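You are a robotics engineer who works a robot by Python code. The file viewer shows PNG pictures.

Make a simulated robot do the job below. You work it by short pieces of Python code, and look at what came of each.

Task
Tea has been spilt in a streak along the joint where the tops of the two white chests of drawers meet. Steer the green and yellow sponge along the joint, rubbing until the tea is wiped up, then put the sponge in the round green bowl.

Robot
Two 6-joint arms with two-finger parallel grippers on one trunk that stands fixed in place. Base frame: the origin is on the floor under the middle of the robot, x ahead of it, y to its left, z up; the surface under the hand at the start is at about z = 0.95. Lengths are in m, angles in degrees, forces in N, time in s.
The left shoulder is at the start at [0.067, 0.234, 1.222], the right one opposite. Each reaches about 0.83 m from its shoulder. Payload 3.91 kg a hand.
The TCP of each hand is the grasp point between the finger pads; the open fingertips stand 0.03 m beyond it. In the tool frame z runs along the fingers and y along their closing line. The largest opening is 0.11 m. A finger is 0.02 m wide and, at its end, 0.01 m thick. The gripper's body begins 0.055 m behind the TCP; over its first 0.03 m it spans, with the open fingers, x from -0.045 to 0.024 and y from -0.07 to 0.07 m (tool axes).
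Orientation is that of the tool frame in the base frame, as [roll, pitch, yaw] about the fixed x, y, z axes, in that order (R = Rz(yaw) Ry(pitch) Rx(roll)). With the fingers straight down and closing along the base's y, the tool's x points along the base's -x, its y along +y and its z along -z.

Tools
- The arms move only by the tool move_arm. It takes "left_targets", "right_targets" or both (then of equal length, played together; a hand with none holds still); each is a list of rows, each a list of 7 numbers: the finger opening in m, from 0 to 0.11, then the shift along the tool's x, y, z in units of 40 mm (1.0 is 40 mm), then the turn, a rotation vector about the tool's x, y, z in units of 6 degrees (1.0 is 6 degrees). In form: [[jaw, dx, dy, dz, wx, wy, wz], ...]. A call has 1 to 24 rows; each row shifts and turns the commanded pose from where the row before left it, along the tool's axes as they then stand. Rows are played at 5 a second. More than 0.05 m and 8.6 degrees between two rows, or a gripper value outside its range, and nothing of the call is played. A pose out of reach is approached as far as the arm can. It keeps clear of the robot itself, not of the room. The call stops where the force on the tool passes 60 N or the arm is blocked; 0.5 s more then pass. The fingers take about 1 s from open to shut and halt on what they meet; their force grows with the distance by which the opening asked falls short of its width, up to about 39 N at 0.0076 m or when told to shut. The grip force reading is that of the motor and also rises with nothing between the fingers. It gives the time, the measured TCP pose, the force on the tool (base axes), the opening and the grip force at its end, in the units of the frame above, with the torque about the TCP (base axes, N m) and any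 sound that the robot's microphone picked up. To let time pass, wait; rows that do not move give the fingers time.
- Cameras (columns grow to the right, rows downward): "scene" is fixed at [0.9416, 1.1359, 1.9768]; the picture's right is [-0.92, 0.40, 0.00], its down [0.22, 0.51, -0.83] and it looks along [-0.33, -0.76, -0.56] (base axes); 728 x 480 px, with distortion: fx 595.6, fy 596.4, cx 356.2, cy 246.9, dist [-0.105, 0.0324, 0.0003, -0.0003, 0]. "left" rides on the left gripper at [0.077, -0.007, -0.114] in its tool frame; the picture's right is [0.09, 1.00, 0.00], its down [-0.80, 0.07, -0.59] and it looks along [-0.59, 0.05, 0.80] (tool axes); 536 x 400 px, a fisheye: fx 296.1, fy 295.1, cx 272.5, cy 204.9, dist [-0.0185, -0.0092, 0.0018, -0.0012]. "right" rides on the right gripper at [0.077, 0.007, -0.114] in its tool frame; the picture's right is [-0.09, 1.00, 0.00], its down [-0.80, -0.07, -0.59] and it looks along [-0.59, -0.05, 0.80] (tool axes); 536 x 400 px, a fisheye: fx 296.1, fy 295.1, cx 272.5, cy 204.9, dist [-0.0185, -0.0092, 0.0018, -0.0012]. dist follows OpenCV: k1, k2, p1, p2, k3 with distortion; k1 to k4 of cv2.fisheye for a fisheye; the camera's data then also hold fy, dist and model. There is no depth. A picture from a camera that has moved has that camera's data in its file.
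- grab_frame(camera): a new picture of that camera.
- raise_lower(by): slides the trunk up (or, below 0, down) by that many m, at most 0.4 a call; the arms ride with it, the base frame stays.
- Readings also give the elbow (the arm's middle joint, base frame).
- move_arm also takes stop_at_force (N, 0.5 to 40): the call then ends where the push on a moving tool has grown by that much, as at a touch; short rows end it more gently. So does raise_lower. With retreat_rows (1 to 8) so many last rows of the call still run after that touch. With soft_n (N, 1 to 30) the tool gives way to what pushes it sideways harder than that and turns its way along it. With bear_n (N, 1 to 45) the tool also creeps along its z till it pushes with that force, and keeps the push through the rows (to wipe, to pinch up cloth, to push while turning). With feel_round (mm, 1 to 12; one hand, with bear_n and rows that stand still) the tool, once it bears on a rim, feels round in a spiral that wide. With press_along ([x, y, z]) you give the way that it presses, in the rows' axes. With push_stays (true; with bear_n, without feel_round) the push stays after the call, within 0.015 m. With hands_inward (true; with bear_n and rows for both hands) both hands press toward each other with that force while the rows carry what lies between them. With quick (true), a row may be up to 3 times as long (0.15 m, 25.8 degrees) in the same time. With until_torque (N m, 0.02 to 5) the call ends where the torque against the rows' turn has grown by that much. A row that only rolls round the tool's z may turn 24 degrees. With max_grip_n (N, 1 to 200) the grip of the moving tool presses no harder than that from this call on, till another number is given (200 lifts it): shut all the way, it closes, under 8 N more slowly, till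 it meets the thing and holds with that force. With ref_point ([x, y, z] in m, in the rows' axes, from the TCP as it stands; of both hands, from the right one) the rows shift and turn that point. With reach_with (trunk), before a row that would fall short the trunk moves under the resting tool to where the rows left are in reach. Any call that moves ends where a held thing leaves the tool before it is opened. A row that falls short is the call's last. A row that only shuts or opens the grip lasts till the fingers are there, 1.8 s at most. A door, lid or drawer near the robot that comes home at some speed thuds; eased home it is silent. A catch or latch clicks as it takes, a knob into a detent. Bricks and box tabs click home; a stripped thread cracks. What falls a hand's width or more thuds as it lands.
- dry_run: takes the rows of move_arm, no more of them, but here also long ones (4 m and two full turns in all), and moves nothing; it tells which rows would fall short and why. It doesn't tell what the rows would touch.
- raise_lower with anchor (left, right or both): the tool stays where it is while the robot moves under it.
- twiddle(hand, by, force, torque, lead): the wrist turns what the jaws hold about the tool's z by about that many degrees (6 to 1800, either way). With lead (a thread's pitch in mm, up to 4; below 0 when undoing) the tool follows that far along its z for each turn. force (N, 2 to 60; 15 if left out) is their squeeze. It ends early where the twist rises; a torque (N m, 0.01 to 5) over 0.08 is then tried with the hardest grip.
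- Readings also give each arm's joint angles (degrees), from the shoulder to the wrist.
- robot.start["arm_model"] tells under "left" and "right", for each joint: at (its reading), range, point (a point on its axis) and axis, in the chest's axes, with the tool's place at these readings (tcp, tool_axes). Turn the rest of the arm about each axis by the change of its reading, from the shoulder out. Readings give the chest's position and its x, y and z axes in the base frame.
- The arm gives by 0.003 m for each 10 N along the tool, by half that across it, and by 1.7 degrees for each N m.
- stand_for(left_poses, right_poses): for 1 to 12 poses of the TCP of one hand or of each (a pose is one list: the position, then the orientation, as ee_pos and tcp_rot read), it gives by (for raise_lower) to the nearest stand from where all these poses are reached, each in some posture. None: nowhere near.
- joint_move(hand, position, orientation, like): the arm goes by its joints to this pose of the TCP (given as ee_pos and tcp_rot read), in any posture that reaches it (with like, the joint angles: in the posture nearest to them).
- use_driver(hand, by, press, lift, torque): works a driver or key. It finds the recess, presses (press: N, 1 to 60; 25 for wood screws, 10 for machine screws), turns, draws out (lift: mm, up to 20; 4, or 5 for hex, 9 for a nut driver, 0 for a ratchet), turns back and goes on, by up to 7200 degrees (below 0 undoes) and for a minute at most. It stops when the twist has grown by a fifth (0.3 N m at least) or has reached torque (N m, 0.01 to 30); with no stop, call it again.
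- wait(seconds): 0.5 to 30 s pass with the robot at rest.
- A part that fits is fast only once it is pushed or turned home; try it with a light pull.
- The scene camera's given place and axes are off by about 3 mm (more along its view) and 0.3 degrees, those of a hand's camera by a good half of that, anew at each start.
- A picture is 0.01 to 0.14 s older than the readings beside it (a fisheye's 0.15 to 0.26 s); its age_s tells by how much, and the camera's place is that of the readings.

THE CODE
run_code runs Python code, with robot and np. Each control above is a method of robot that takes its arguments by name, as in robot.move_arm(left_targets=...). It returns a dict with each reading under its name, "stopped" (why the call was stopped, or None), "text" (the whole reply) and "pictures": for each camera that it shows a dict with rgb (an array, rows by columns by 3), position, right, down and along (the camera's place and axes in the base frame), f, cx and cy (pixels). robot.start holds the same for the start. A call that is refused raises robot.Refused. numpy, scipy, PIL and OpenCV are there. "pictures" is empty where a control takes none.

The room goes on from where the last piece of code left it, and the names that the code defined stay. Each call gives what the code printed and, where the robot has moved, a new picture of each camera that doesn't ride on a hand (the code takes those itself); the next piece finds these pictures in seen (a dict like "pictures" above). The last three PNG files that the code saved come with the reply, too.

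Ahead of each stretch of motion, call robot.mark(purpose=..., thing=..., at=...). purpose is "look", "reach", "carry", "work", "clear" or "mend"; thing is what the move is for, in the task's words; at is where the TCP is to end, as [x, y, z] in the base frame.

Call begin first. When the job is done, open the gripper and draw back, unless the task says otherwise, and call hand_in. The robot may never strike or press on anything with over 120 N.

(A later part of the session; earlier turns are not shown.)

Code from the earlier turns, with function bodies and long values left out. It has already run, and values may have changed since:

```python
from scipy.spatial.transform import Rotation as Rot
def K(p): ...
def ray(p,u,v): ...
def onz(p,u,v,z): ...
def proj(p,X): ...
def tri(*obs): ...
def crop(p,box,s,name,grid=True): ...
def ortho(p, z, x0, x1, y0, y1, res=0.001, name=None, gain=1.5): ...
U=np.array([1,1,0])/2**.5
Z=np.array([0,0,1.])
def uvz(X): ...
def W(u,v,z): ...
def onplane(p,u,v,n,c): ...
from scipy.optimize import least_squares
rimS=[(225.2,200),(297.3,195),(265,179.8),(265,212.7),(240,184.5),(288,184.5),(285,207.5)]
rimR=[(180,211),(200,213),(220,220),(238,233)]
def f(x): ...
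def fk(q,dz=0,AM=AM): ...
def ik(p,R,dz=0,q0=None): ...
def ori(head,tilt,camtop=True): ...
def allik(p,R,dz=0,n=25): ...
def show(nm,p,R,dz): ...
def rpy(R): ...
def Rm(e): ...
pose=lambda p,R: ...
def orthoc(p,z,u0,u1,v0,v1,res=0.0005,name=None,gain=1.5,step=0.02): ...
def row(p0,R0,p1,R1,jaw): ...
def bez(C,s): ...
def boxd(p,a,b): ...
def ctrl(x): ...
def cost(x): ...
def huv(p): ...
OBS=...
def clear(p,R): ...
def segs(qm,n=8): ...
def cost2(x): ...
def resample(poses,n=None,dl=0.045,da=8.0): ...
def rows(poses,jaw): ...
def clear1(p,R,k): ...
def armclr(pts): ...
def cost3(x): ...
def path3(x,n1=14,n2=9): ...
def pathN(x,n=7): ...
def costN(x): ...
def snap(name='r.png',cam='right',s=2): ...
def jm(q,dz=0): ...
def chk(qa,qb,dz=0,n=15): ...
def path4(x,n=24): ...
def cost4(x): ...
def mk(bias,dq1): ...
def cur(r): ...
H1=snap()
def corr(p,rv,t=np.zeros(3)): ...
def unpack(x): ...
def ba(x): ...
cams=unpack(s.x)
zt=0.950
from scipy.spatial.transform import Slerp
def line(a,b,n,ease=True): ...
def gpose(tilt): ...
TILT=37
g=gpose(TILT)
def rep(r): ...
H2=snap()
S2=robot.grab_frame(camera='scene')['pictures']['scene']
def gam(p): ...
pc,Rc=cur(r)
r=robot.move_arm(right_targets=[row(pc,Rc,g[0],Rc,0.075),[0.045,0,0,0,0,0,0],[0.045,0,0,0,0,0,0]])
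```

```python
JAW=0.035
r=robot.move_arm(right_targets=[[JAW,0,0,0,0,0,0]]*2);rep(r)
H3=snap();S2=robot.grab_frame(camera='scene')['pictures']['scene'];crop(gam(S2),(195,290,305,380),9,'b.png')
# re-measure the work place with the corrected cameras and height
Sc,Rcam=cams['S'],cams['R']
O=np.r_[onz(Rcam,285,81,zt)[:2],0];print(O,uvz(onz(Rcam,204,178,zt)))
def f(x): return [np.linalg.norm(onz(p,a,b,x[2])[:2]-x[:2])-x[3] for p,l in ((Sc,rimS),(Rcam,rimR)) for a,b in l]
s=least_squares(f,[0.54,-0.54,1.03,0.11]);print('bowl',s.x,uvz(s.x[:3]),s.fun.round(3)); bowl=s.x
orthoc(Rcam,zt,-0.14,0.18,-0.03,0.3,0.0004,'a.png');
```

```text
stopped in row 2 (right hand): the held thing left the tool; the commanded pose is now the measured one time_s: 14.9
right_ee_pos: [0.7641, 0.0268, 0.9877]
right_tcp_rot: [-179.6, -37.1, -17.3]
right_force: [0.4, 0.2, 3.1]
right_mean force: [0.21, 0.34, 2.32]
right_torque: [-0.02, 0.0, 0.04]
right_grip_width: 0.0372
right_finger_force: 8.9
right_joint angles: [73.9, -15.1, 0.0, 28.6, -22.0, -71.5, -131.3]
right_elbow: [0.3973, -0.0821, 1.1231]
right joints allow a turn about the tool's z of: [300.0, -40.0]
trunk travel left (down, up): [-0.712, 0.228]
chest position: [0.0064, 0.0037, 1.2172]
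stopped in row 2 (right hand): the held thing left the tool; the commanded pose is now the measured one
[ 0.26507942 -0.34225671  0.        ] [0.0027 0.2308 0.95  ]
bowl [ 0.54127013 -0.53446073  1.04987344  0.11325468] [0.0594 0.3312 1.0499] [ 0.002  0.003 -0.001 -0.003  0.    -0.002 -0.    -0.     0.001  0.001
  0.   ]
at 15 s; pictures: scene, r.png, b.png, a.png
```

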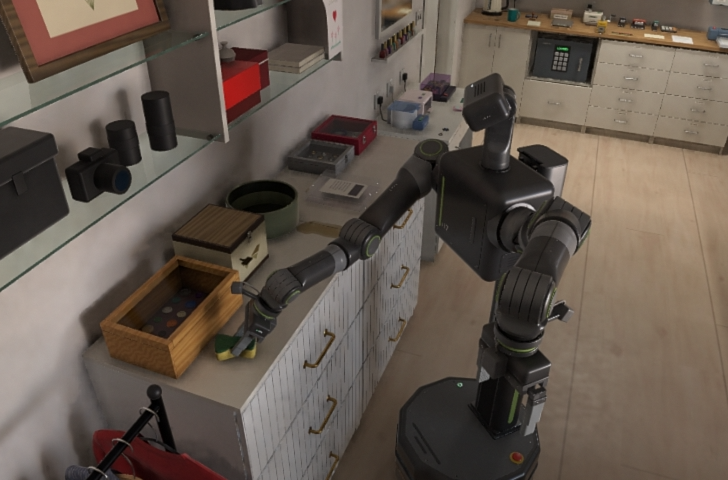

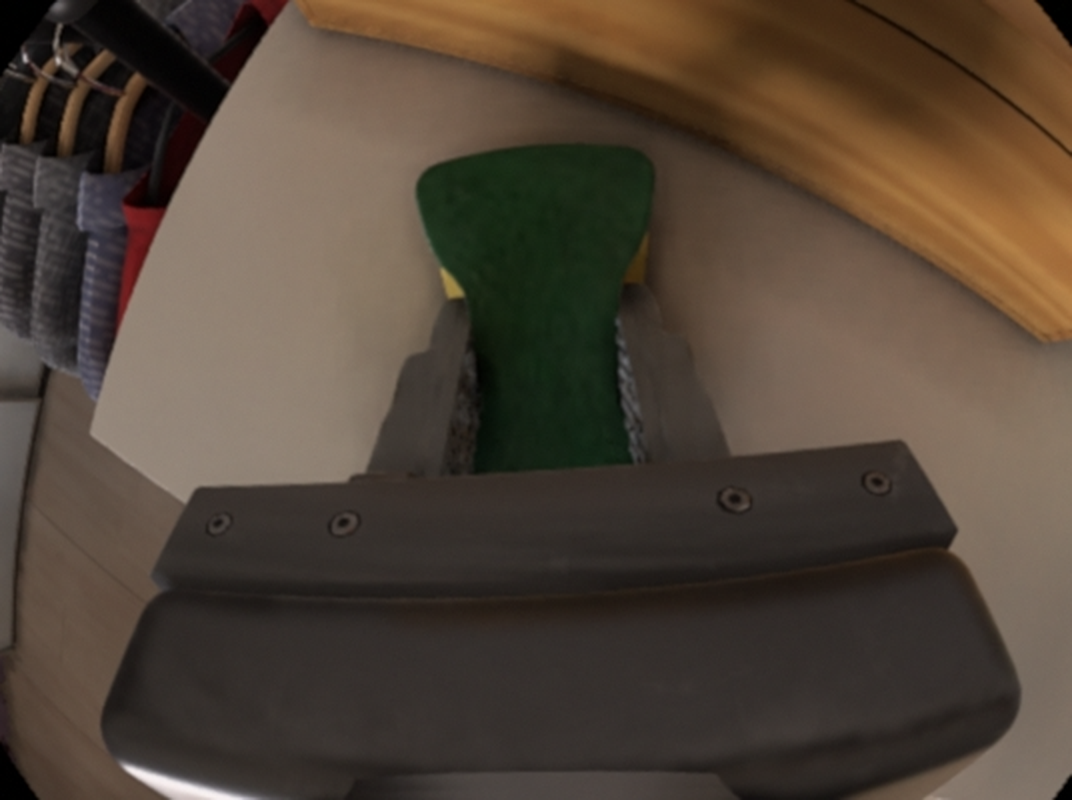

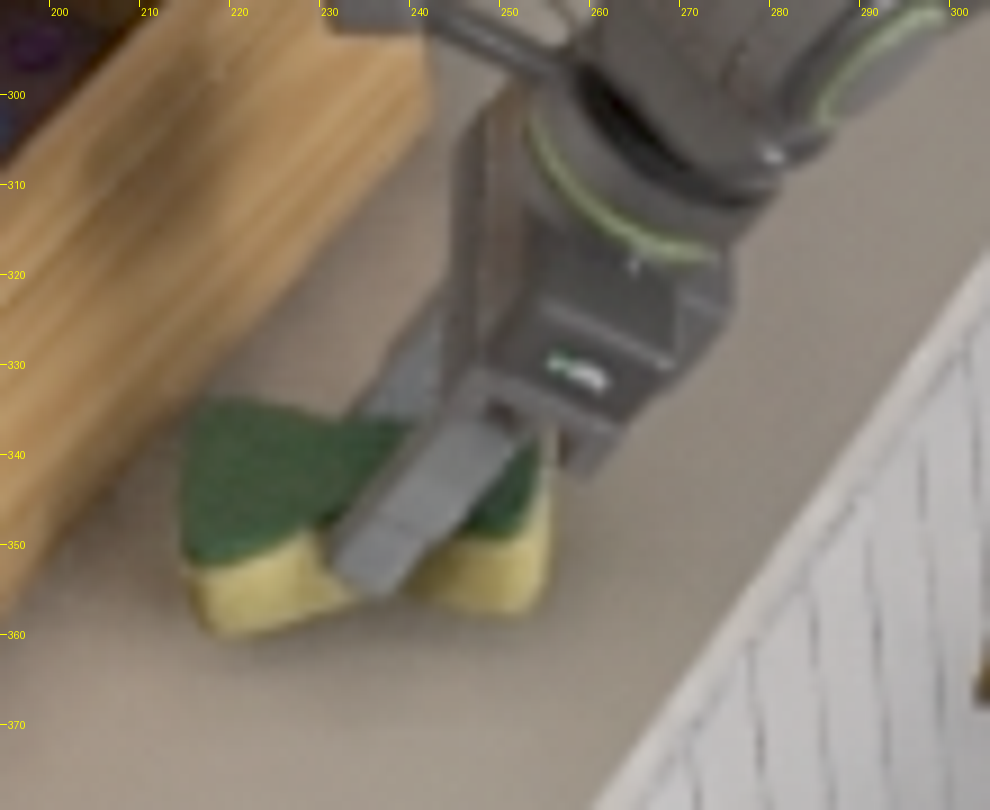

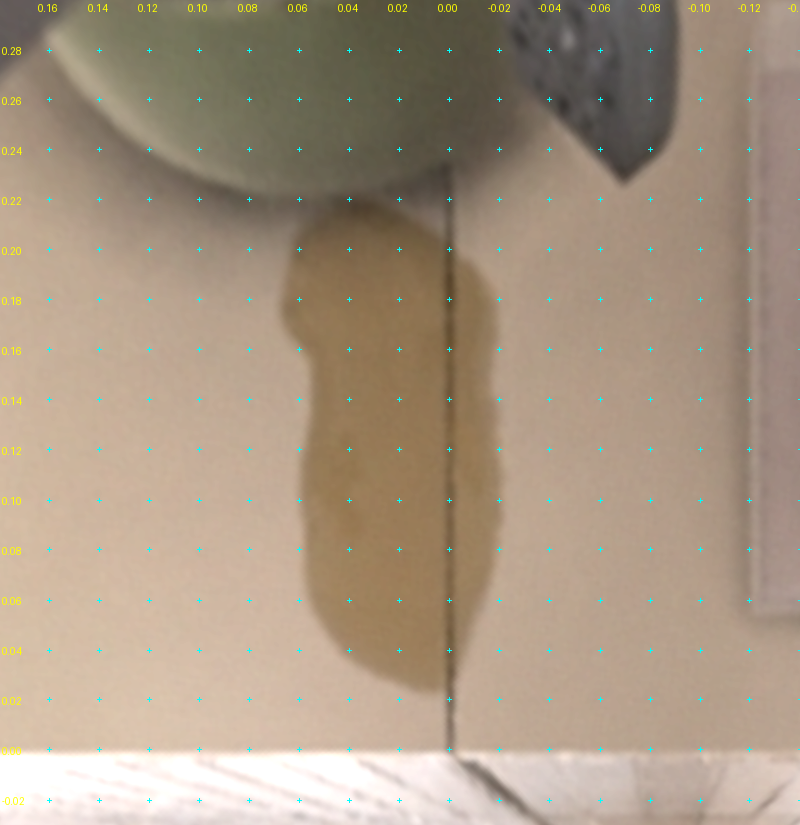

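```python
pc,Rc=cur(r)
# sponge's bottom middle in the tool frame
SB=Rc.T@(np.array([0.7792,0.0243,zt])-pc);SB[1]=0;print(SB)
def wp(u,v,h=0,head=-45,tilt=None):
    R=ori(head,TILT if tilt is None else tilt);return W(u,v,zt+h)-R@SB,R
for dz in (0.1,0.14,0.18):
    for u,v,h in ((0.05,0.045,0),(-0.005,0.045,0),(0.05,0.175,0),(-0.005,0.175,0),(0.02,0.06,0.05),(0.03,0.17,0.14),(0.06,0.34,0.14),(0.06,0.34,0.02)):
        p,R=wp(u,v,h,tilt=TILT if v<0.3 else 25);q,e=ik(p,R,dz,[-15,20,0,120,-10,-75,-130]);pts=fk(q,dz)[2]
        print(dz,u,v,h,q.round(0),round(e,4),'el',uvz(pts[3]).round(2),pts[3].round(2),'wr',uvz(pts[5]).round(2))
```

```text
[-0.01064931  0.          0.03922747]
0.1 0.05 0.045 0 [ -16.   -0.    0.  144.  -23.  -99. -149.] 0.0003 el [-0.11 -0.26  0.97] [ 0.   -0.23  0.97] wr [ 0.05 -0.08  1.14]
0.1 -0.005 0.045 0 [ -23.   16.    0.  144.  -13.  -95. -135.] 0.017 el [-0.21 -0.23  1.  ] [-0.05 -0.32  1.  ] wr [ 0.   -0.08  1.13]
0.1 0.05 0.175 0 [  -3.   32.    0.  127.    3.  -99. -126.] 0.0 el [-0.18 -0.08  1.02] [ 0.08 -0.42  1.02] wr [0.05 0.05 1.14]
0.1 -0.005 0.175 0 [ -13.   46.    0.  129.   13.  -91. -115.] 0.0 el [-0.27 -0.06  1.08] [ 0.03 -0.49  1.08] wr [-0.    0.05  1.14]
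0.1 0.02 0.06 0.05 [  -7.   17.    0.  144.  -13. -115. -137.] 0.0366 el [-0.15 -0.15  0.98] [ 0.05 -0.34  0.98] wr [ 0.05 -0.04  1.17]
0.1 0.03 0.17 0.14 [   8.   61.    0.  140.   36. -115. -102.] 0.0 el [-0.23  0.05  1.15] [ 0.14 -0.54  1.15] wr [0.03 0.04 1.28]
0.1 0.06 0.34 0.14 [  29.   56.    0.   94.   39. -105. -131.] 0.0 el [-0.14  0.1   1.16] [ 0.23 -0.51  1.16] wr [0.06 0.25 1.3 ]
0.1 0.06 0.34 0.02 [  20.   47.    0.   89.   29.  -92. -134.] 0.0 el [-0.14  0.06  1.1 ] [ 0.21 -0.48  1.1 ] wr [0.06 0.25 1.18]
0.14 0.05 0.045 0 [ -20.   -2.    0.  138.  -23.  -88. -146.] 0.0 el [-0.12 -0.29  1.02] [-0.02 -0.22  1.02] wr [ 0.05 -0.08  1.14]
0.14 -0.005 0.045 0 [ -28.   13.    0.  141.  -13.  -87. -135.] 0.0 el [-0.21 -0.27  1.05] [-0.07 -0.3   1.05] wr [-0.   -0.08  1.14]
0.14 0.05 0.175 0 [  -6.   27.    0.  122.   -1.  -91. -128.] 0.0 el [-0.18 -0.11  1.04] [ 0.06 -0.39  1.04] wr [0.05 0.05 1.14]
0.14 -0.005 0.175 0 [ -14.   39.    0.  124.    7.  -85. -119.] 0.0 el [-0.25 -0.1   1.09] [ 0.02 -0.45  1.09] wr [-0.    0.05  1.14]
0.14 0.02 0.06 0.05 [ -16.   14.    0.  144.  -13. -102. -137.] 0.0103 el [-0.17 -0.21  1.02] [-0.   -0.32  1.03] wr [ 0.03 -0.06  1.18]
0.14 0.03 0.17 0.14 [   3.   53.    0.  138.   25. -112. -109.] 0.0 el [-0.23  0.02  1.15] [ 0.12 -0.52  1.15] wr [0.03 0.04 1.28]
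0.14 0.06 0.34 0.14 [  26.   53.    0.   93.   36. -101. -132.] 0.0 el [-0.15  0.09  1.18] [ 0.22 -0.51  1.18] wr [0.06 0.25 1.3 ]
0.14 0.06 0.34 0.02 [  18.   44.    0.   85.   26.  -87. -136.] 0.0 el [-0.14  0.05  1.12] [ 0.2  -0.47  1.12] wr [0.06 0.25 1.18]
0.18 0.05 0.045 0 [ -23.   -3.    0.  131.  -24.  -79. -144.] 0.0 el [-0.12 -0.31  1.07] [-0.04 -0.21  1.07] wr [ 0.05 -0.08  1.14]
0.18 -0.005 0.045 0 [ -30.   10.    0.  134.  -15.  -78. -135.] 0.0 el [-0.21 -0.29  1.09] [-0.08 -0.28  1.09] wr [-0.   -0.08  1.14]
0.18 0.05 0.175 0 [  -8.   23.    0.  116.   -5.  -83. -129.] 0.0 el [-0.17 -0.13  1.07] [ 0.05 -0.37  1.07] wr [0.05 0.05 1.14]
0.18 -0.005 0.175 0 [ -15.   33.    0.  118.    2.  -78. -123.] 0.0 el [-0.24 -0.12  1.11] [ 0.01 -0.43  1.11] wr [-0.    0.05  1.14]
0.18 0.02 0.06 0.05 [ -21.   11.    0.  140.  -15.  -92. -138.] 0.0 el [-0.18 -0.24  1.07] [-0.03 -0.3   1.07] wr [ 0.02 -0.07  1.19]
0.18 0.03 0.17 0.14 [  -1.   46.    0.  135.   16. -107. -115.] 0.0 el [-0.22 -0.02  1.15] [ 0.09 -0.49  1.15] wr [0.03 0.04 1.28]
0.18 0.06 0.34 0.14 [  23.   50.    0.   91.   32.  -96. -133.] 0.0 el [-0.15  0.07  1.2 ] [ 0.21 -0.5   1.2 ] wr [0.06 0.25 1.3 ]
0.18 0.06 0.34 0.02 [  17.   40.    0.   80.   23.  -81. -137.] 0.0 el [-0.13  0.03  1.15] [ 0.2  -0.46  1.15] wr [0.06 0.25 1.18]
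at 15 s; pictures: none, as the robot has not moved
```

```python
hov=wp(0.02,0.06,0.025)
robot.mark(purpose='carry',thing='green and yellow sponge',at=list(map(float,hov[0])))
r=robot.raise_lower(by=0.185);rep(r)
H4=snap()
pc,Rc=cur(r)
ps=line((pc,Rc),hov,18)
for i,(p,R) in enumerate(ps):
    s=np.linalg.norm(p-pc)/np.linalg.norm(hov[0]-pc);p[2]=pc[2]+(hov[0][2]-pc[2])*s**1.1
q=np.array(r['right_joint angles'])
for p,R in ps:
    q,e=ik(p,R,0.185,q);print(uvz(p),q.round(0),round(e,4),round(clear(p,R),3))
print(robot.dry_run(right_targets=rows(ps,JAW))['text'])
```

```text
None time_s: 17.7
right_ee_pos: [0.7648, 0.027, 1.1713]
right_tcp_rot: [-179.7, -36.9, -17.1]
right_force: [-0.1, 0.3, 0.5]
right_torque: [0.02, -0.01, -0.01]
right_grip_width: 0.0374
right_finger_force: 8.5
right_joint angles: [73.6, -15.1, 0.0, 29.1, -22.1, -71.8, -131.5]
right_elbow: [0.3941, -0.078, 1.3051]
trunk travel left (down, up): [-0.897, 0.043]
chest position: [0.0063, 0.0047, 1.4022]
[0.6145 0.0923 1.1713] [  77.  -15.    0.   22.  -21.  -68. -130.] 0.0 0.108
[0.5953 0.0907 1.1677] [  69.  -15.    0.   37.  -24.  -76. -133.] 0.0 0.105
[0.5712 0.0888 1.1624] [  62.  -16.    0.   49.  -27.  -81. -136.] 0.0 0.102
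[0.5429 0.0866 1.1559] [  56.  -17.    0.   59.  -29.  -85. -140.] 0.0 0.098
[0.5109 0.084  1.1481] [  49.  -18.    0.   69.  -32.  -88. -143.] 0.0 0.094
[0.4758 0.0812 1.1393] [  43.  -19.    0.   78.  -35.  -90. -146.] 0.0 0.095
[0.4383 0.0782 1.1297] [  37.  -20.    0.   87.  -37.  -91. -150.] 0.0 0.107
[0.399  0.0751 1.1194] [  30.  -21.    0.   95.  -39.  -92. -153.] 0.0 0.11
[0.3584 0.0719 1.1085] [  24.  -22.    0.  103.  -40.  -92. -156.] 0.0 0.115
[0.3172 0.0686 1.0973] [  18.  -22.    0.  109.  -41.  -92. -158.] 0.0 0.12
[0.276  0.0653 1.086 ] [  12.  -21.    0.  115.  -40.  -91. -159.] 0.0 0.126
[0.2355 0.0621 1.0747] [   7.  -19.    0.  121.  -38.  -91. -160.] 0.0 0.117
[0.1961 0.0589 1.0636] [   1.  -16.    0.  125.  -35.  -91. -159.] 0.0 0.106
[0.1586 0.0559 1.0529] [  -4.  -13.    0.  129.  -32.  -90. -157.] 0.0 0.095
[0.1236 0.0531 1.0428] [  -8.   -8.    0.  131.  -28.  -90. -154.] 0.0 0.085
[0.0916 0.0506 1.0336] [ -13.   -3.    0.  133.  -24.  -89. -150.] 0.0 0.076
[0.0632 0.0483 1.0254] [ -17.    1.    0.  134.  -21.  -88. -145.] 0.0 0.067
[0.0392 0.0464 1.0184] [ -21.    5.    0.  135.  -18.  -86. -141.] 0.0 0.06
[0.02   0.0449 1.0127] [ -23.    9.    0.  135.  -16.  -85. -137.] 0.0 0.055
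right hand would fall short: row 5, 6, 7, 8, 9, 10, 11, 12, 13, 14, 15, 16, 17, 18 (row 5: the arm would meet the robot's body; short by 0.031 m and 1.0 degrees; another posture of the arm reaches the last pose; with reach_with the robot looks for a place from which the rows are in reach)
at 18 s; pictures: scene, r.png
```

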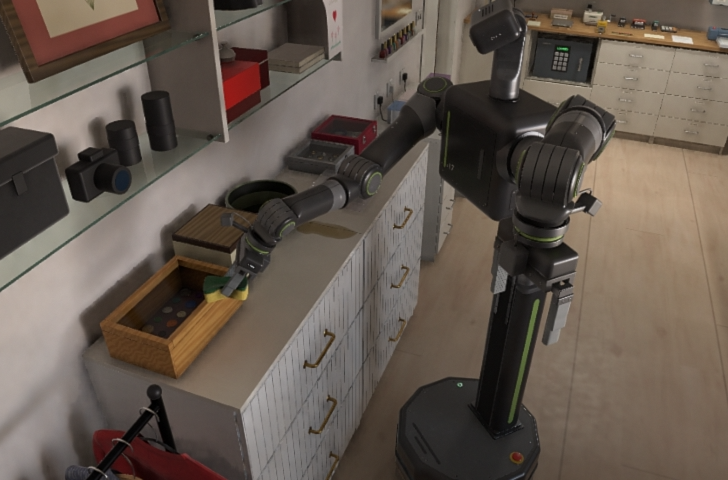

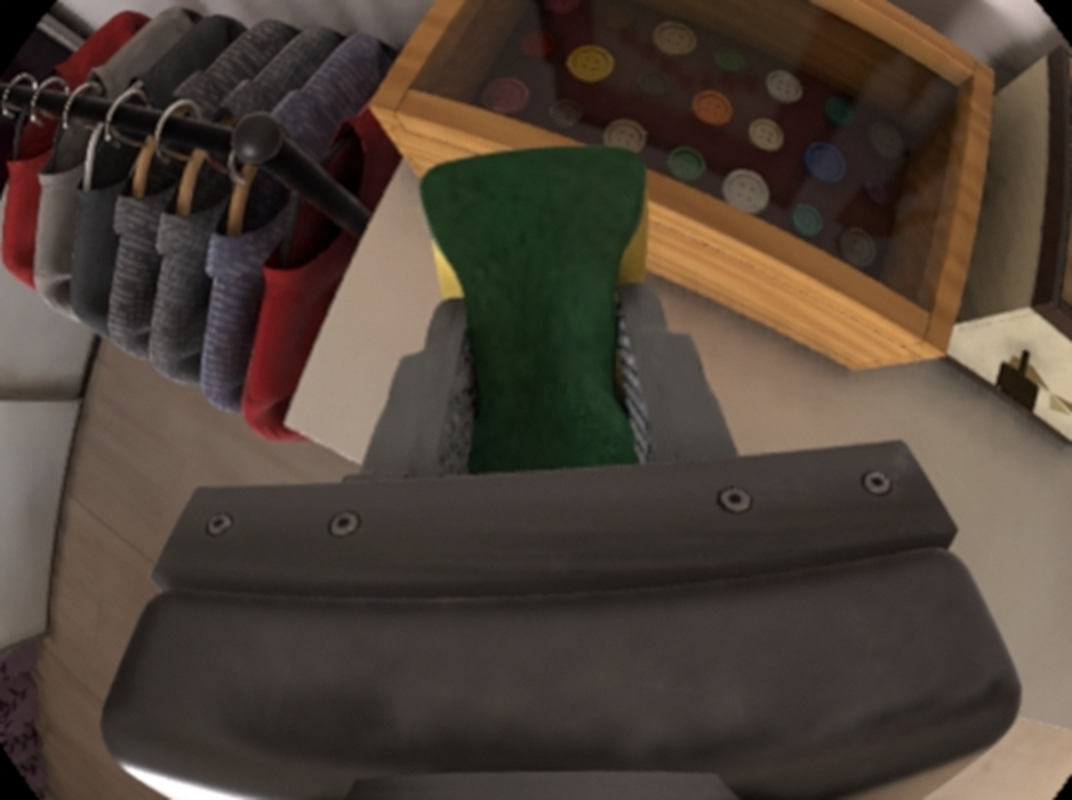

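```python
for nm,b,t in [('cream',(268.5,256.5),(263.5,214.5)),('wood',(177,379),(168,344))]:
    B=onz(Sc,*b,zt); T=onplane(Sc,*t,U,uvz(B)[0]); print(nm,uvz(B),uvz(T))
OBS.update(top=([-0.8,0,0],[0.79,0.5,zt]),wood=([0.47,0.18,zt],[0.765,0.4,1.065]),cream=([0.228,0.22,zt],[0.42,0.42,1.1]),bowl=([-0.055,0.218,zt],[0.175,0.45,1.052]),clear=([-0.33,0.045,zt],[-0.118,0.31,1.0]))
s0=huv(pc+Rc@SB)
def carry(u1,v1,bv,bh,n=18):
    out=[(pc,Rc)];t=np.linspace(0,1,n+1);t=0.5*t+0.5*(3*t**2-2*t**3)
    for s in t[1:]:
        b=4*s*(1-s)
        out.append(wp(s0[0]+(u1-s0[0])*s,s0[1]+(v1-s0[1])*s+bv*b,(s0[2]-zt)*(1-s)+0.025*s,-17.1+(-45+17.1)*s+bh*b))
    return out
for a in [(0.02,0.06,0.04,15),(0.02,0.06,0.05,30),(0.02,0.08,0.05,25),(0.01,0.10,0.04,25)]:
    ps=carry(*a);q=np.array(r['right_joint angles']);o=[]
    for p,R in ps:
        q,e=ik(p,R,0.185,q);o.append(q)
    o=np.array(o);print(a,o[:,0].round(0),o[:,1].round(0),o[:,6].min(),min(clear(*x) for x in ps))
    print(robot.dry_run(right_targets=rows(ps+[wp(0.0,0.05),wp(0.0,0.17),wp(0.05,0.17),wp(0.045,0.055),wp(0.02,0.045)],JAW))['text'])
```

```text
cream [0.2301 0.2219 0.95  ] [0.2301 0.2253 1.0972]
wood [0.7594 0.1836 0.95  ] [0.7594 0.185  1.0613]
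(0.02, 0.06, 0.04, 15) [ 77.  69.  61.  55.  48.  42.  37.  31.  25.  20.  14.   9.   3.  -2.
  -8. -12. -17. -20. -23.] [-15. -15. -15. -15. -14. -13. -13. -11. -10.  -8.  -6.  -4.  -2.   0.
   3.   5.   6.   8.   9.] -165.84691752813563 0.03877830163518814
every row is in reach
(0.02, 0.06, 0.05, 30) [ 77.  68.  60.  53.  47.  42.  36.  31.  26.  20.  14.   8.   3.  -3.
  -8. -13. -17. -21. -23.] [-15. -15. -14. -13. -12. -10.  -8.  -5.  -2.   1.   3.   5.   7.   9.
   9.   9.   9.   9.   9.] -171.99999999999997 0.03636715343717836
right hand would fall short: row 7, 8, 9 (row 7: joint 6 at its end (1 is at the shoulder); short by 0.011 m and 1.0 degrees; another posture of the arm reaches the last pose; with reach_with the robot looks for a place from which the rows are in reach)
(0.02, 0.08, 0.05, 25) [ 77.  68.  61.  54.  48.  42.  37.  31.  26.  21.  15.  10.   4.  -1.
  -6. -11. -15. -18. -21.] [-15. -15. -14. -13. -12. -10.  -8.  -6.  -3.  -0.   3.   5.   8.  10.
  11.  12.  13.  13.  14.] -171.15004893723656 0.0320968674121441
every row is in reach
(0.01, 0.1, 0.04, 25) [ 77.  68.  60.  54.  48.  42.  36.  31.  26.  20.  15.   9.   4.  -1.
  -6. -11. -14. -18. -20.] [-15. -15. -14. -13. -12. -10.  -8.  -6.  -3.   0.   4.   7.  10.  13.
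  15.  17.  19.  20.  20.] -171.33589447788546 0.033290377133825294
every row is in reach
at 18 s; pictures: scene
```

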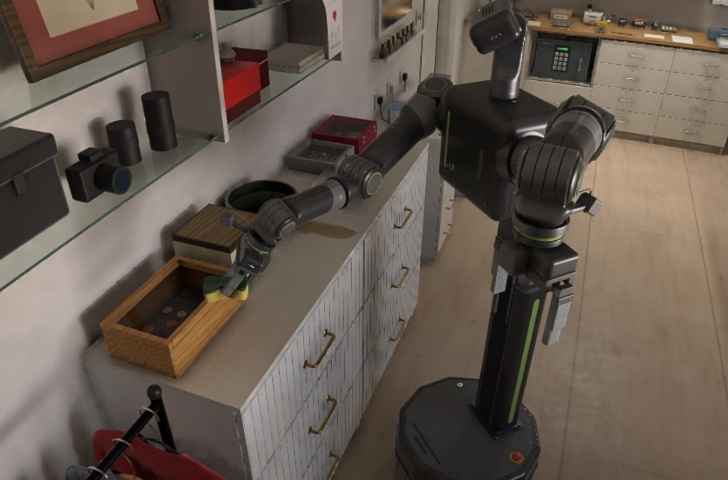

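```python
ps=carry(0.02,0.06,0.04,12)
t=robot.dry_run(right_targets=rows(ps,JAW))['text'];print(t)
if t.startswith('every'):
    r=robot.move_arm(right_targets=rows(ps,JAW));rep(r);print(ps[-1][0],rpy(ps[-1][1]))
    H5=snap();orthoc(H5,zt,-0.14,0.18,-0.03,0.3,0.0004,'a.png');
```

```text
every row is in reach
None time_s: 21.8
right_ee_pos: [0.309, -0.36, 1.0139]
right_tcp_rot: [-180.0, -37.2, -44.9]
right_force: [0.1, 1.0, 0.3]
right_torque: [0.01, 0.02, 0.0]
right_grip_width: 0.0374
right_finger_force: 8.7
right_joint angles: [-24.1, 8.8, 0.0, 135.1, -16.1, -84.1, -137.3]
right_elbow: [-0.0525, -0.2809, 1.0803]
right joints allow a turn about the tool's z of: [310.0, -30.0]
trunk travel left (down, up): [-0.897, 0.043]
chest position: [0.0022, 0.0007, 1.4012]
[ 0.31096869 -0.35986171  1.01273737] [180. -37. -45.]
at 22 s; pictures: scene, r.png, a.png
```

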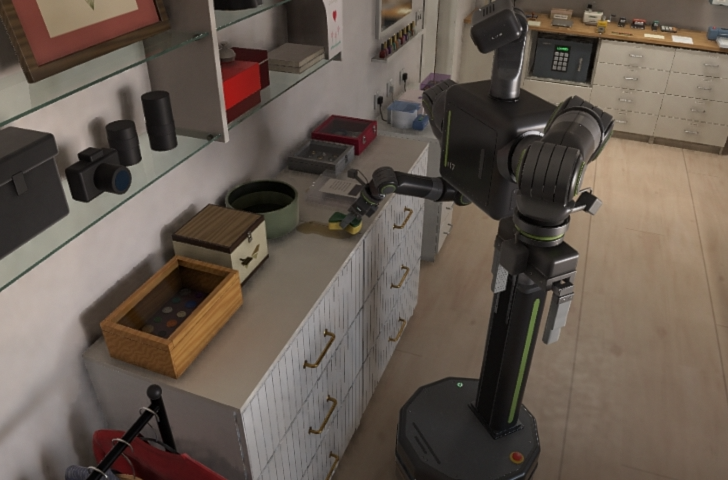

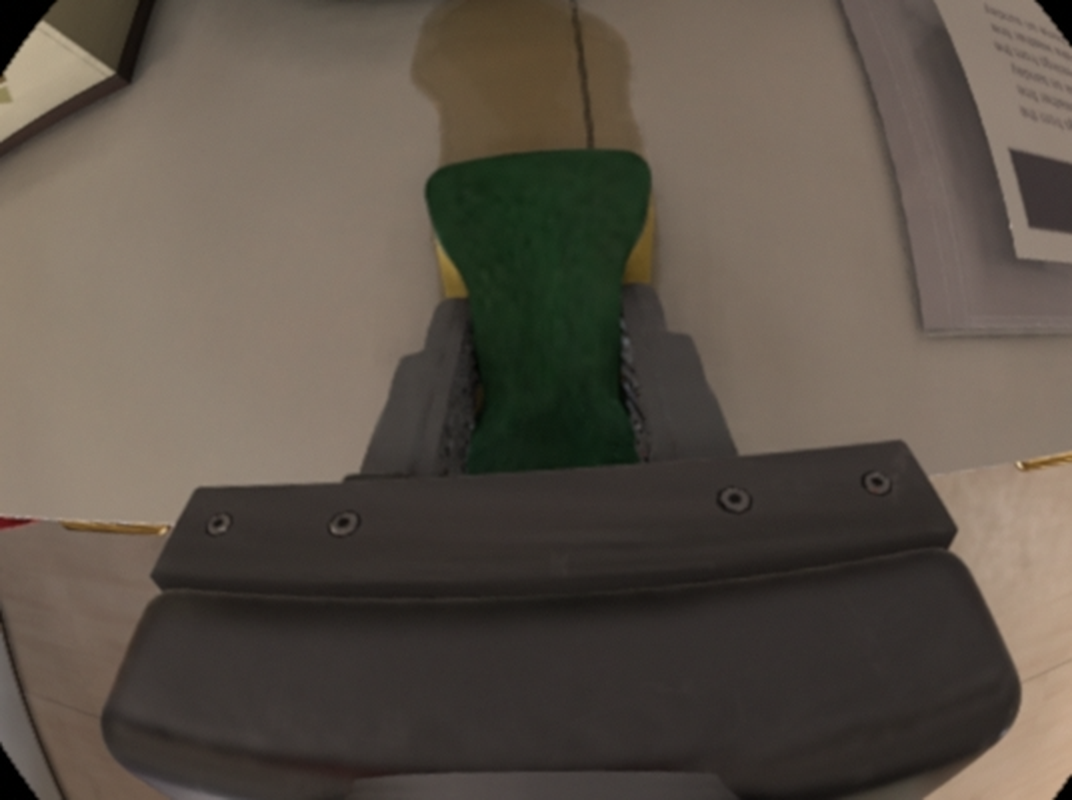

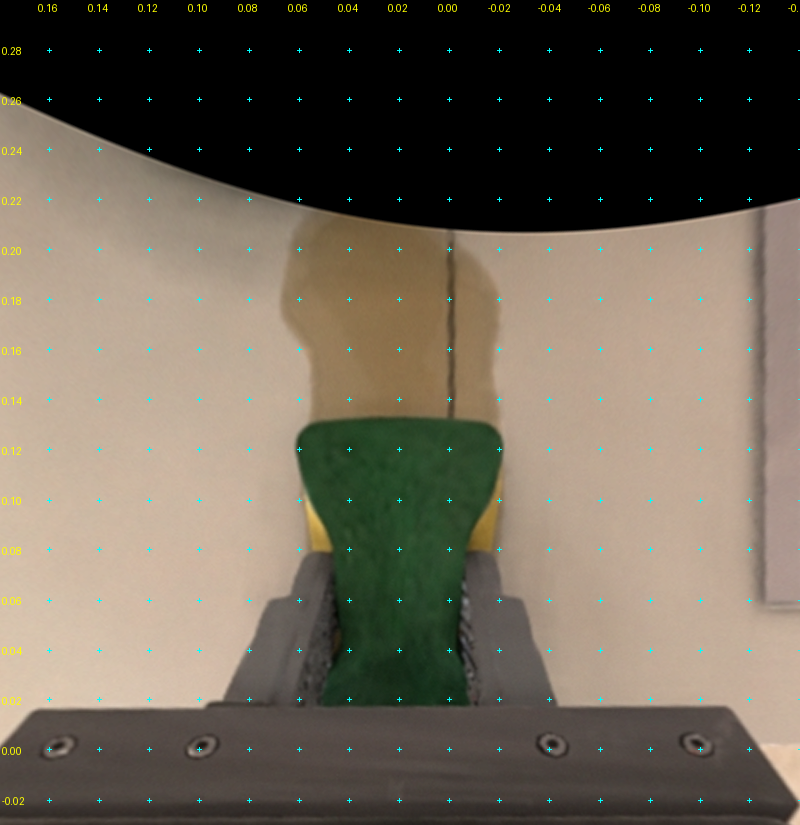

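```python
pc,Rc=cur(r);tgt=wp(0.02,0.052,-0.003)
robot.mark(purpose='work',thing='tea streak along the joint',at=list(map(float,tgt[0])))
r=robot.move_arm(right_targets=rows(line((pc,Rc),tgt,7),JAW),stop_at_force=6);rep(r)
def where(r): p,R=cur(r);return uvz(p+R@SB)-[0,0,zt]
print(where(r));H6=snap()
S2=robot.grab_frame(camera='scene')['pictures']['scene'];crop(gam(S2),(280,185,390,255),9,'b.png')
```

```text
stopped in row 7 (right hand): the force on the tool changed by as much as was asked; the commanded pose now lies on the row's line, as far along as the tool got time_s: 24.2
right_ee_pos: [0.3064, -0.3538, 0.9863]
right_tcp_rot: [-179.8, -37.5, -45.1]
right_force: [-0.1, -0.2, 3.7]
right_torque: [0.01, -0.02, 0.02]
right_grip_width: 0.0369
right_finger_force: 9.4
right_joint angles: [-26.2, 5.6, 0.0, 130.7, -18.2, -76.9, -137.5]
right_elbow: [-0.0614, -0.261, 1.082]
right joints allow a turn about the tool's z of: [310.0, -30.0]
trunk travel left (down, up): [-0.897, 0.043]
chest position: [0.0023, 0.0012, 1.4012]
stopped in row 7 (right hand): the force on the tool changed by as much as was asked; the commanded pose now lies on the row's line, as far along as the tool got
[ 0.0212  0.0528 -0.0013]
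at 25 s; pictures: scene, r.png, b.png
```

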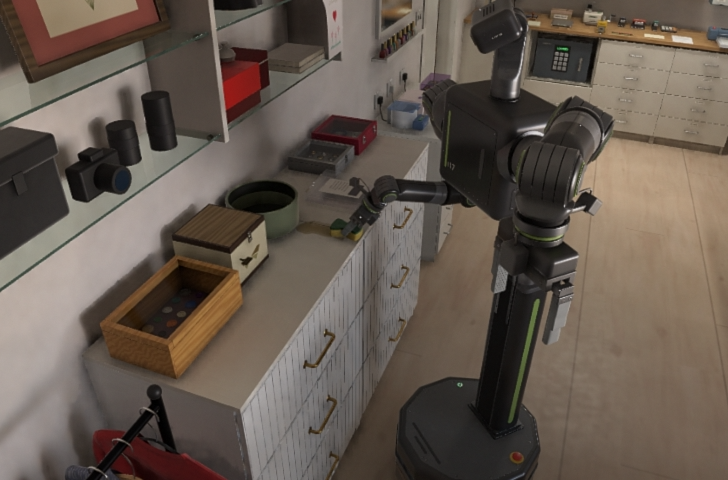

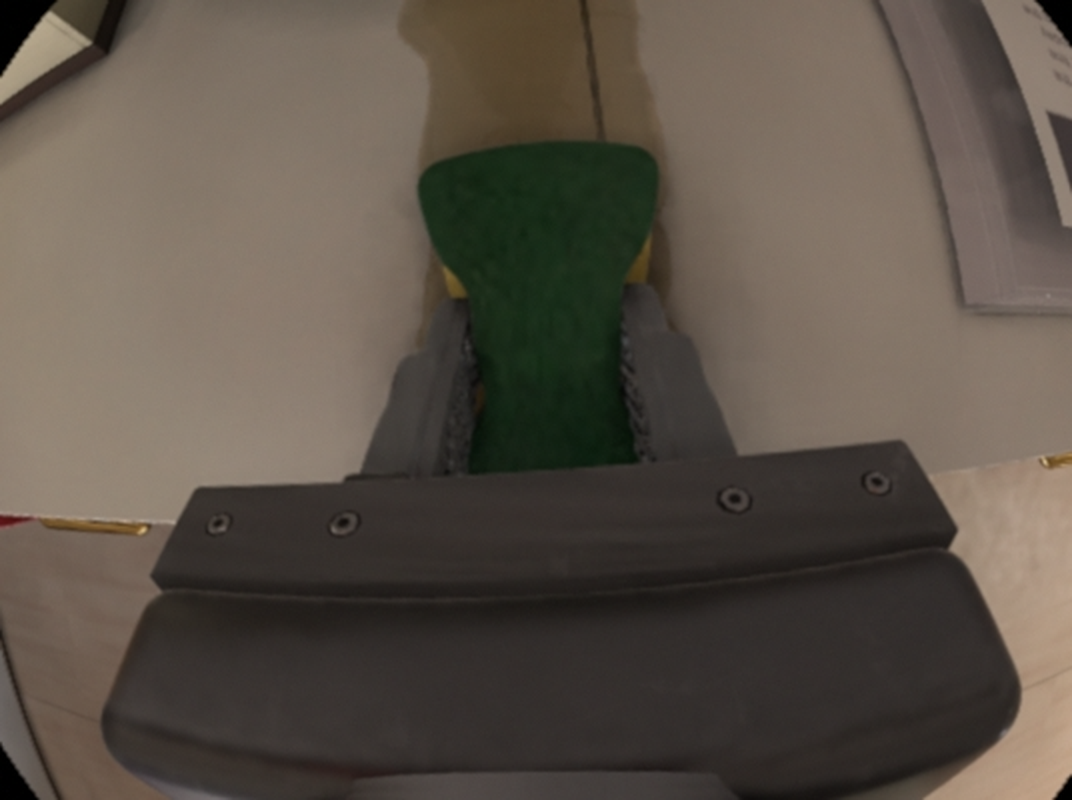

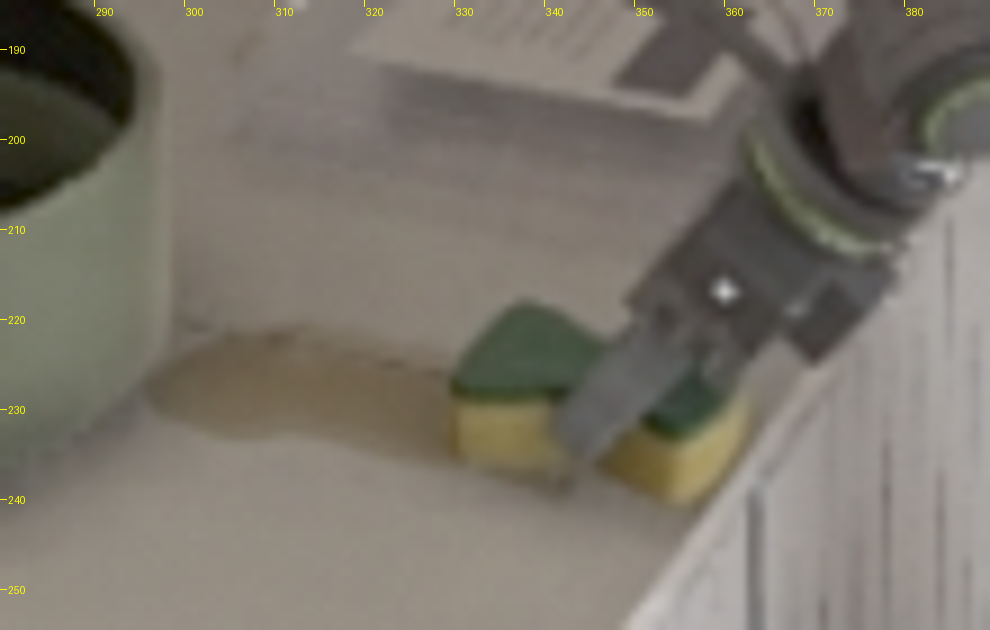

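```python
print('front edge',uvz(onz(H6,278,71,0.979)))
def wipe(pts,force=5,**kw):
    """pts: list of (u,v[,head]) of the sponge's middle, one per row"""
    global r
    w=where(r);_,Rc=cur(r)
    ps=[wp(w[0],w[1],0,HEAD[0])]+[wp(p[0],p[1],0,p[2] if len(p)>2 else HEAD[0]) for p in pts]
    if len(pts[-1])>2: HEAD[0]=pts[-1][2]
    robot.mark(purpose='work',thing='tea streak along the joint',at=list(map(float,ps[-1][0])))
    r=robot.move_arm(right_targets=rows(ps,JAW),bear_n=force,press_along=list(map(float,ps[0][1].T@(-Z))),**kw);rep(r);print(where(r))
HEAD=[-45]
def seg(a,b,n):
    t=np.linspace(0,1,n+1)[1:];t=0.4*t+0.6*(3*t**2-2*t**3);return [tuple(np.array(a)+(np.array(b)-np.array(a))*s) for s in t]
def look():
    global HH,SS
    HH=snap();orthoc(HH,zt,-0.1,0.14,-0.01,0.27,0.0003,'a.png')
    SS=robot.grab_frame(camera='scene')['pictures']['scene'];crop(gam(SS),(280,185,390,255),9,'b.png')
wipe(seg(where(r)[:2],(0.02,0.163),9));look()
```

```text
front edge [0.0146 0.1036 0.979 ]
None time_s: 26.8
right_ee_pos: [0.3831, -0.4316, 0.9849]
right_tcp_rot: [-180.0, -36.9, -44.9]
right_force: [-3.5, 2.2, 4.1]
right_torque: [0.03, 0.02, -0.02]
right_grip_width: 0.0369
right_finger_force: 9.7
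right_joint angles: [-13.7, 26.5, 0.0, 118.3, -2.9, -79.7, -126.3]
right_elbow: [0.0149, -0.3901, 1.0946]
right joints allow a turn about the tool's z of: [290.0, -40.0]
trunk travel left (down, up): [-0.897, 0.043]
chest position: [0.0023, 0.0011, 1.4012]
[ 0.0203  0.1617 -0.0029]
at 28 s; pictures: scene, r.png, a.png, b.png
```

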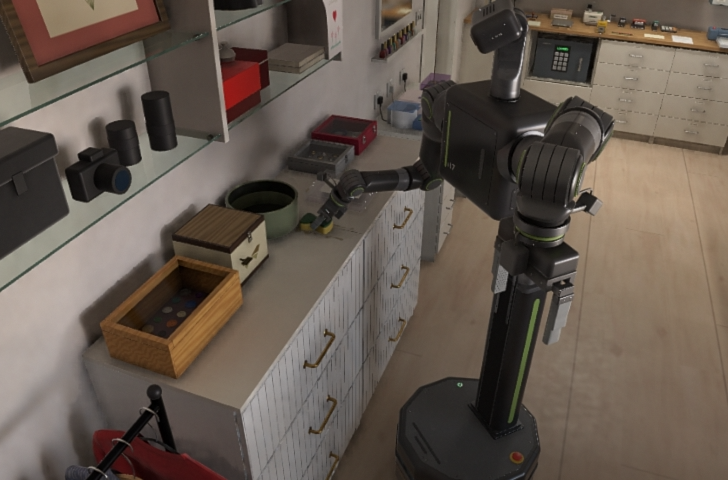

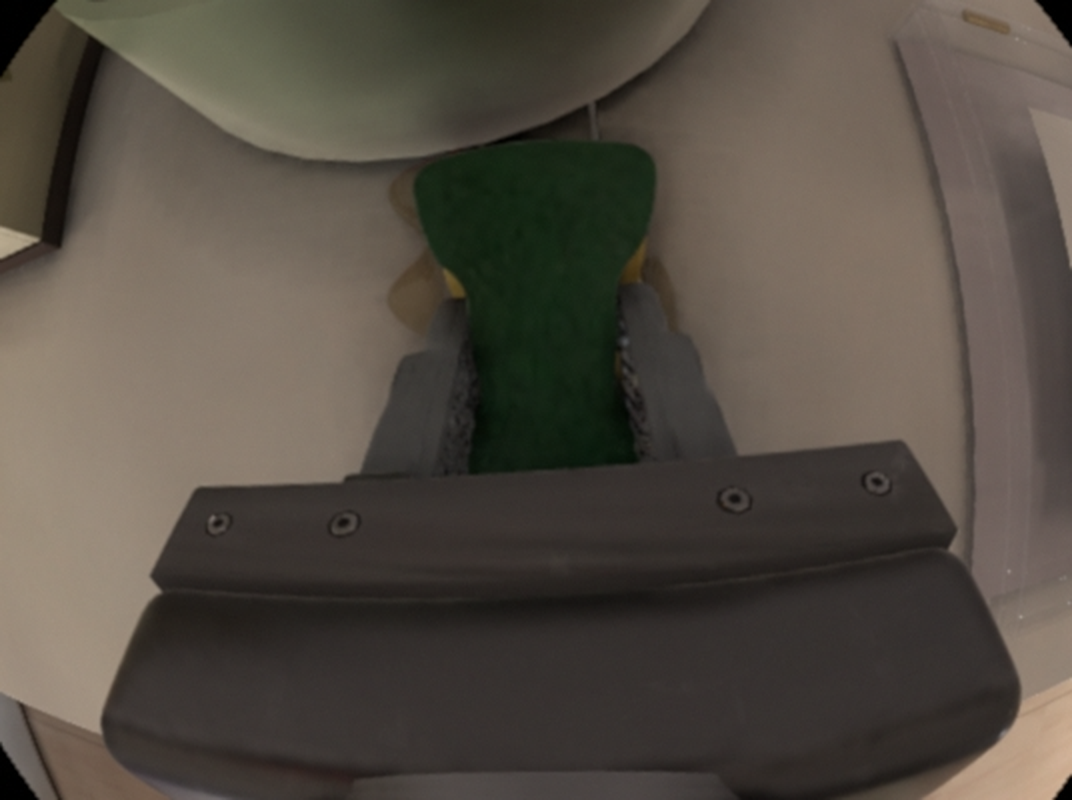

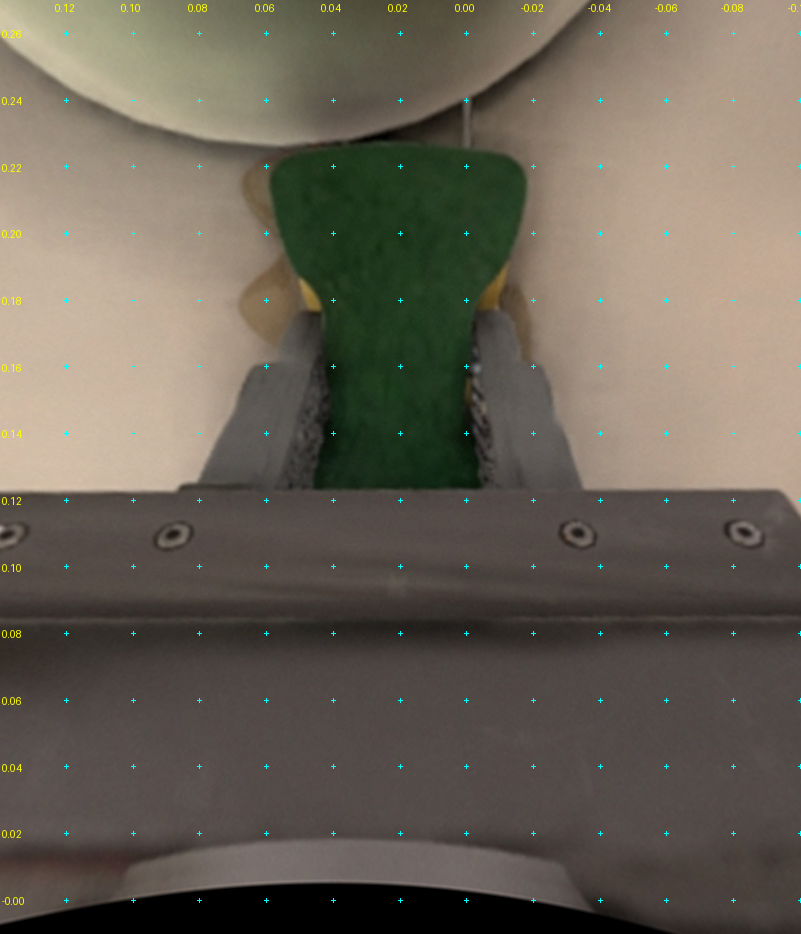

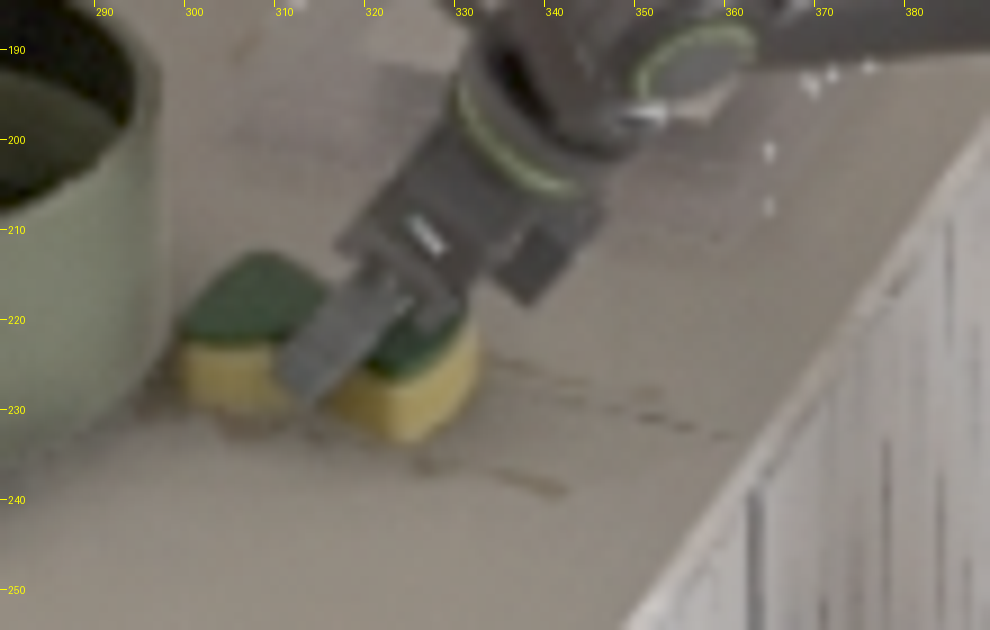

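```python
w=where(r)
pts=[(0.021,0.166),(0.024,0.170),(0.030,0.171),(0.038,0.1705),(0.046,0.170),(0.053,0.1695),(0.058,0.169),(0.060,0.166),(0.059,0.158),(0.057,0.147),(0.055,0.135),(0.054,0.123),(0.053,0.112)]
wipe(pts);look()
```

```text
None time_s: 30.8
right_ee_pos: [0.3722, -0.3754, 0.9854]
right_tcp_rot: [-179.7, -37.4, -45.1]
right_force: [1.6, -1.6, 5.6]
right_torque: [-0.08, -0.06, 0.03]
right_grip_width: 0.0369
right_finger_force: 9.3
right_joint angles: [-14.8, 12.6, 0.0, 122.9, -13.9, -81.7, -133.6]
right_elbow: [0.0063, -0.3087, 1.0666]
right joints allow a turn about the tool's z of: [300.0, -30.0]
trunk travel left (down, up): [-0.897, 0.043]
chest position: [0.0033, 0.0016, 1.4013]
[ 0.0525  0.1145 -0.0022]
at 31 s; pictures: scene, r.png, a.png, b.png
```

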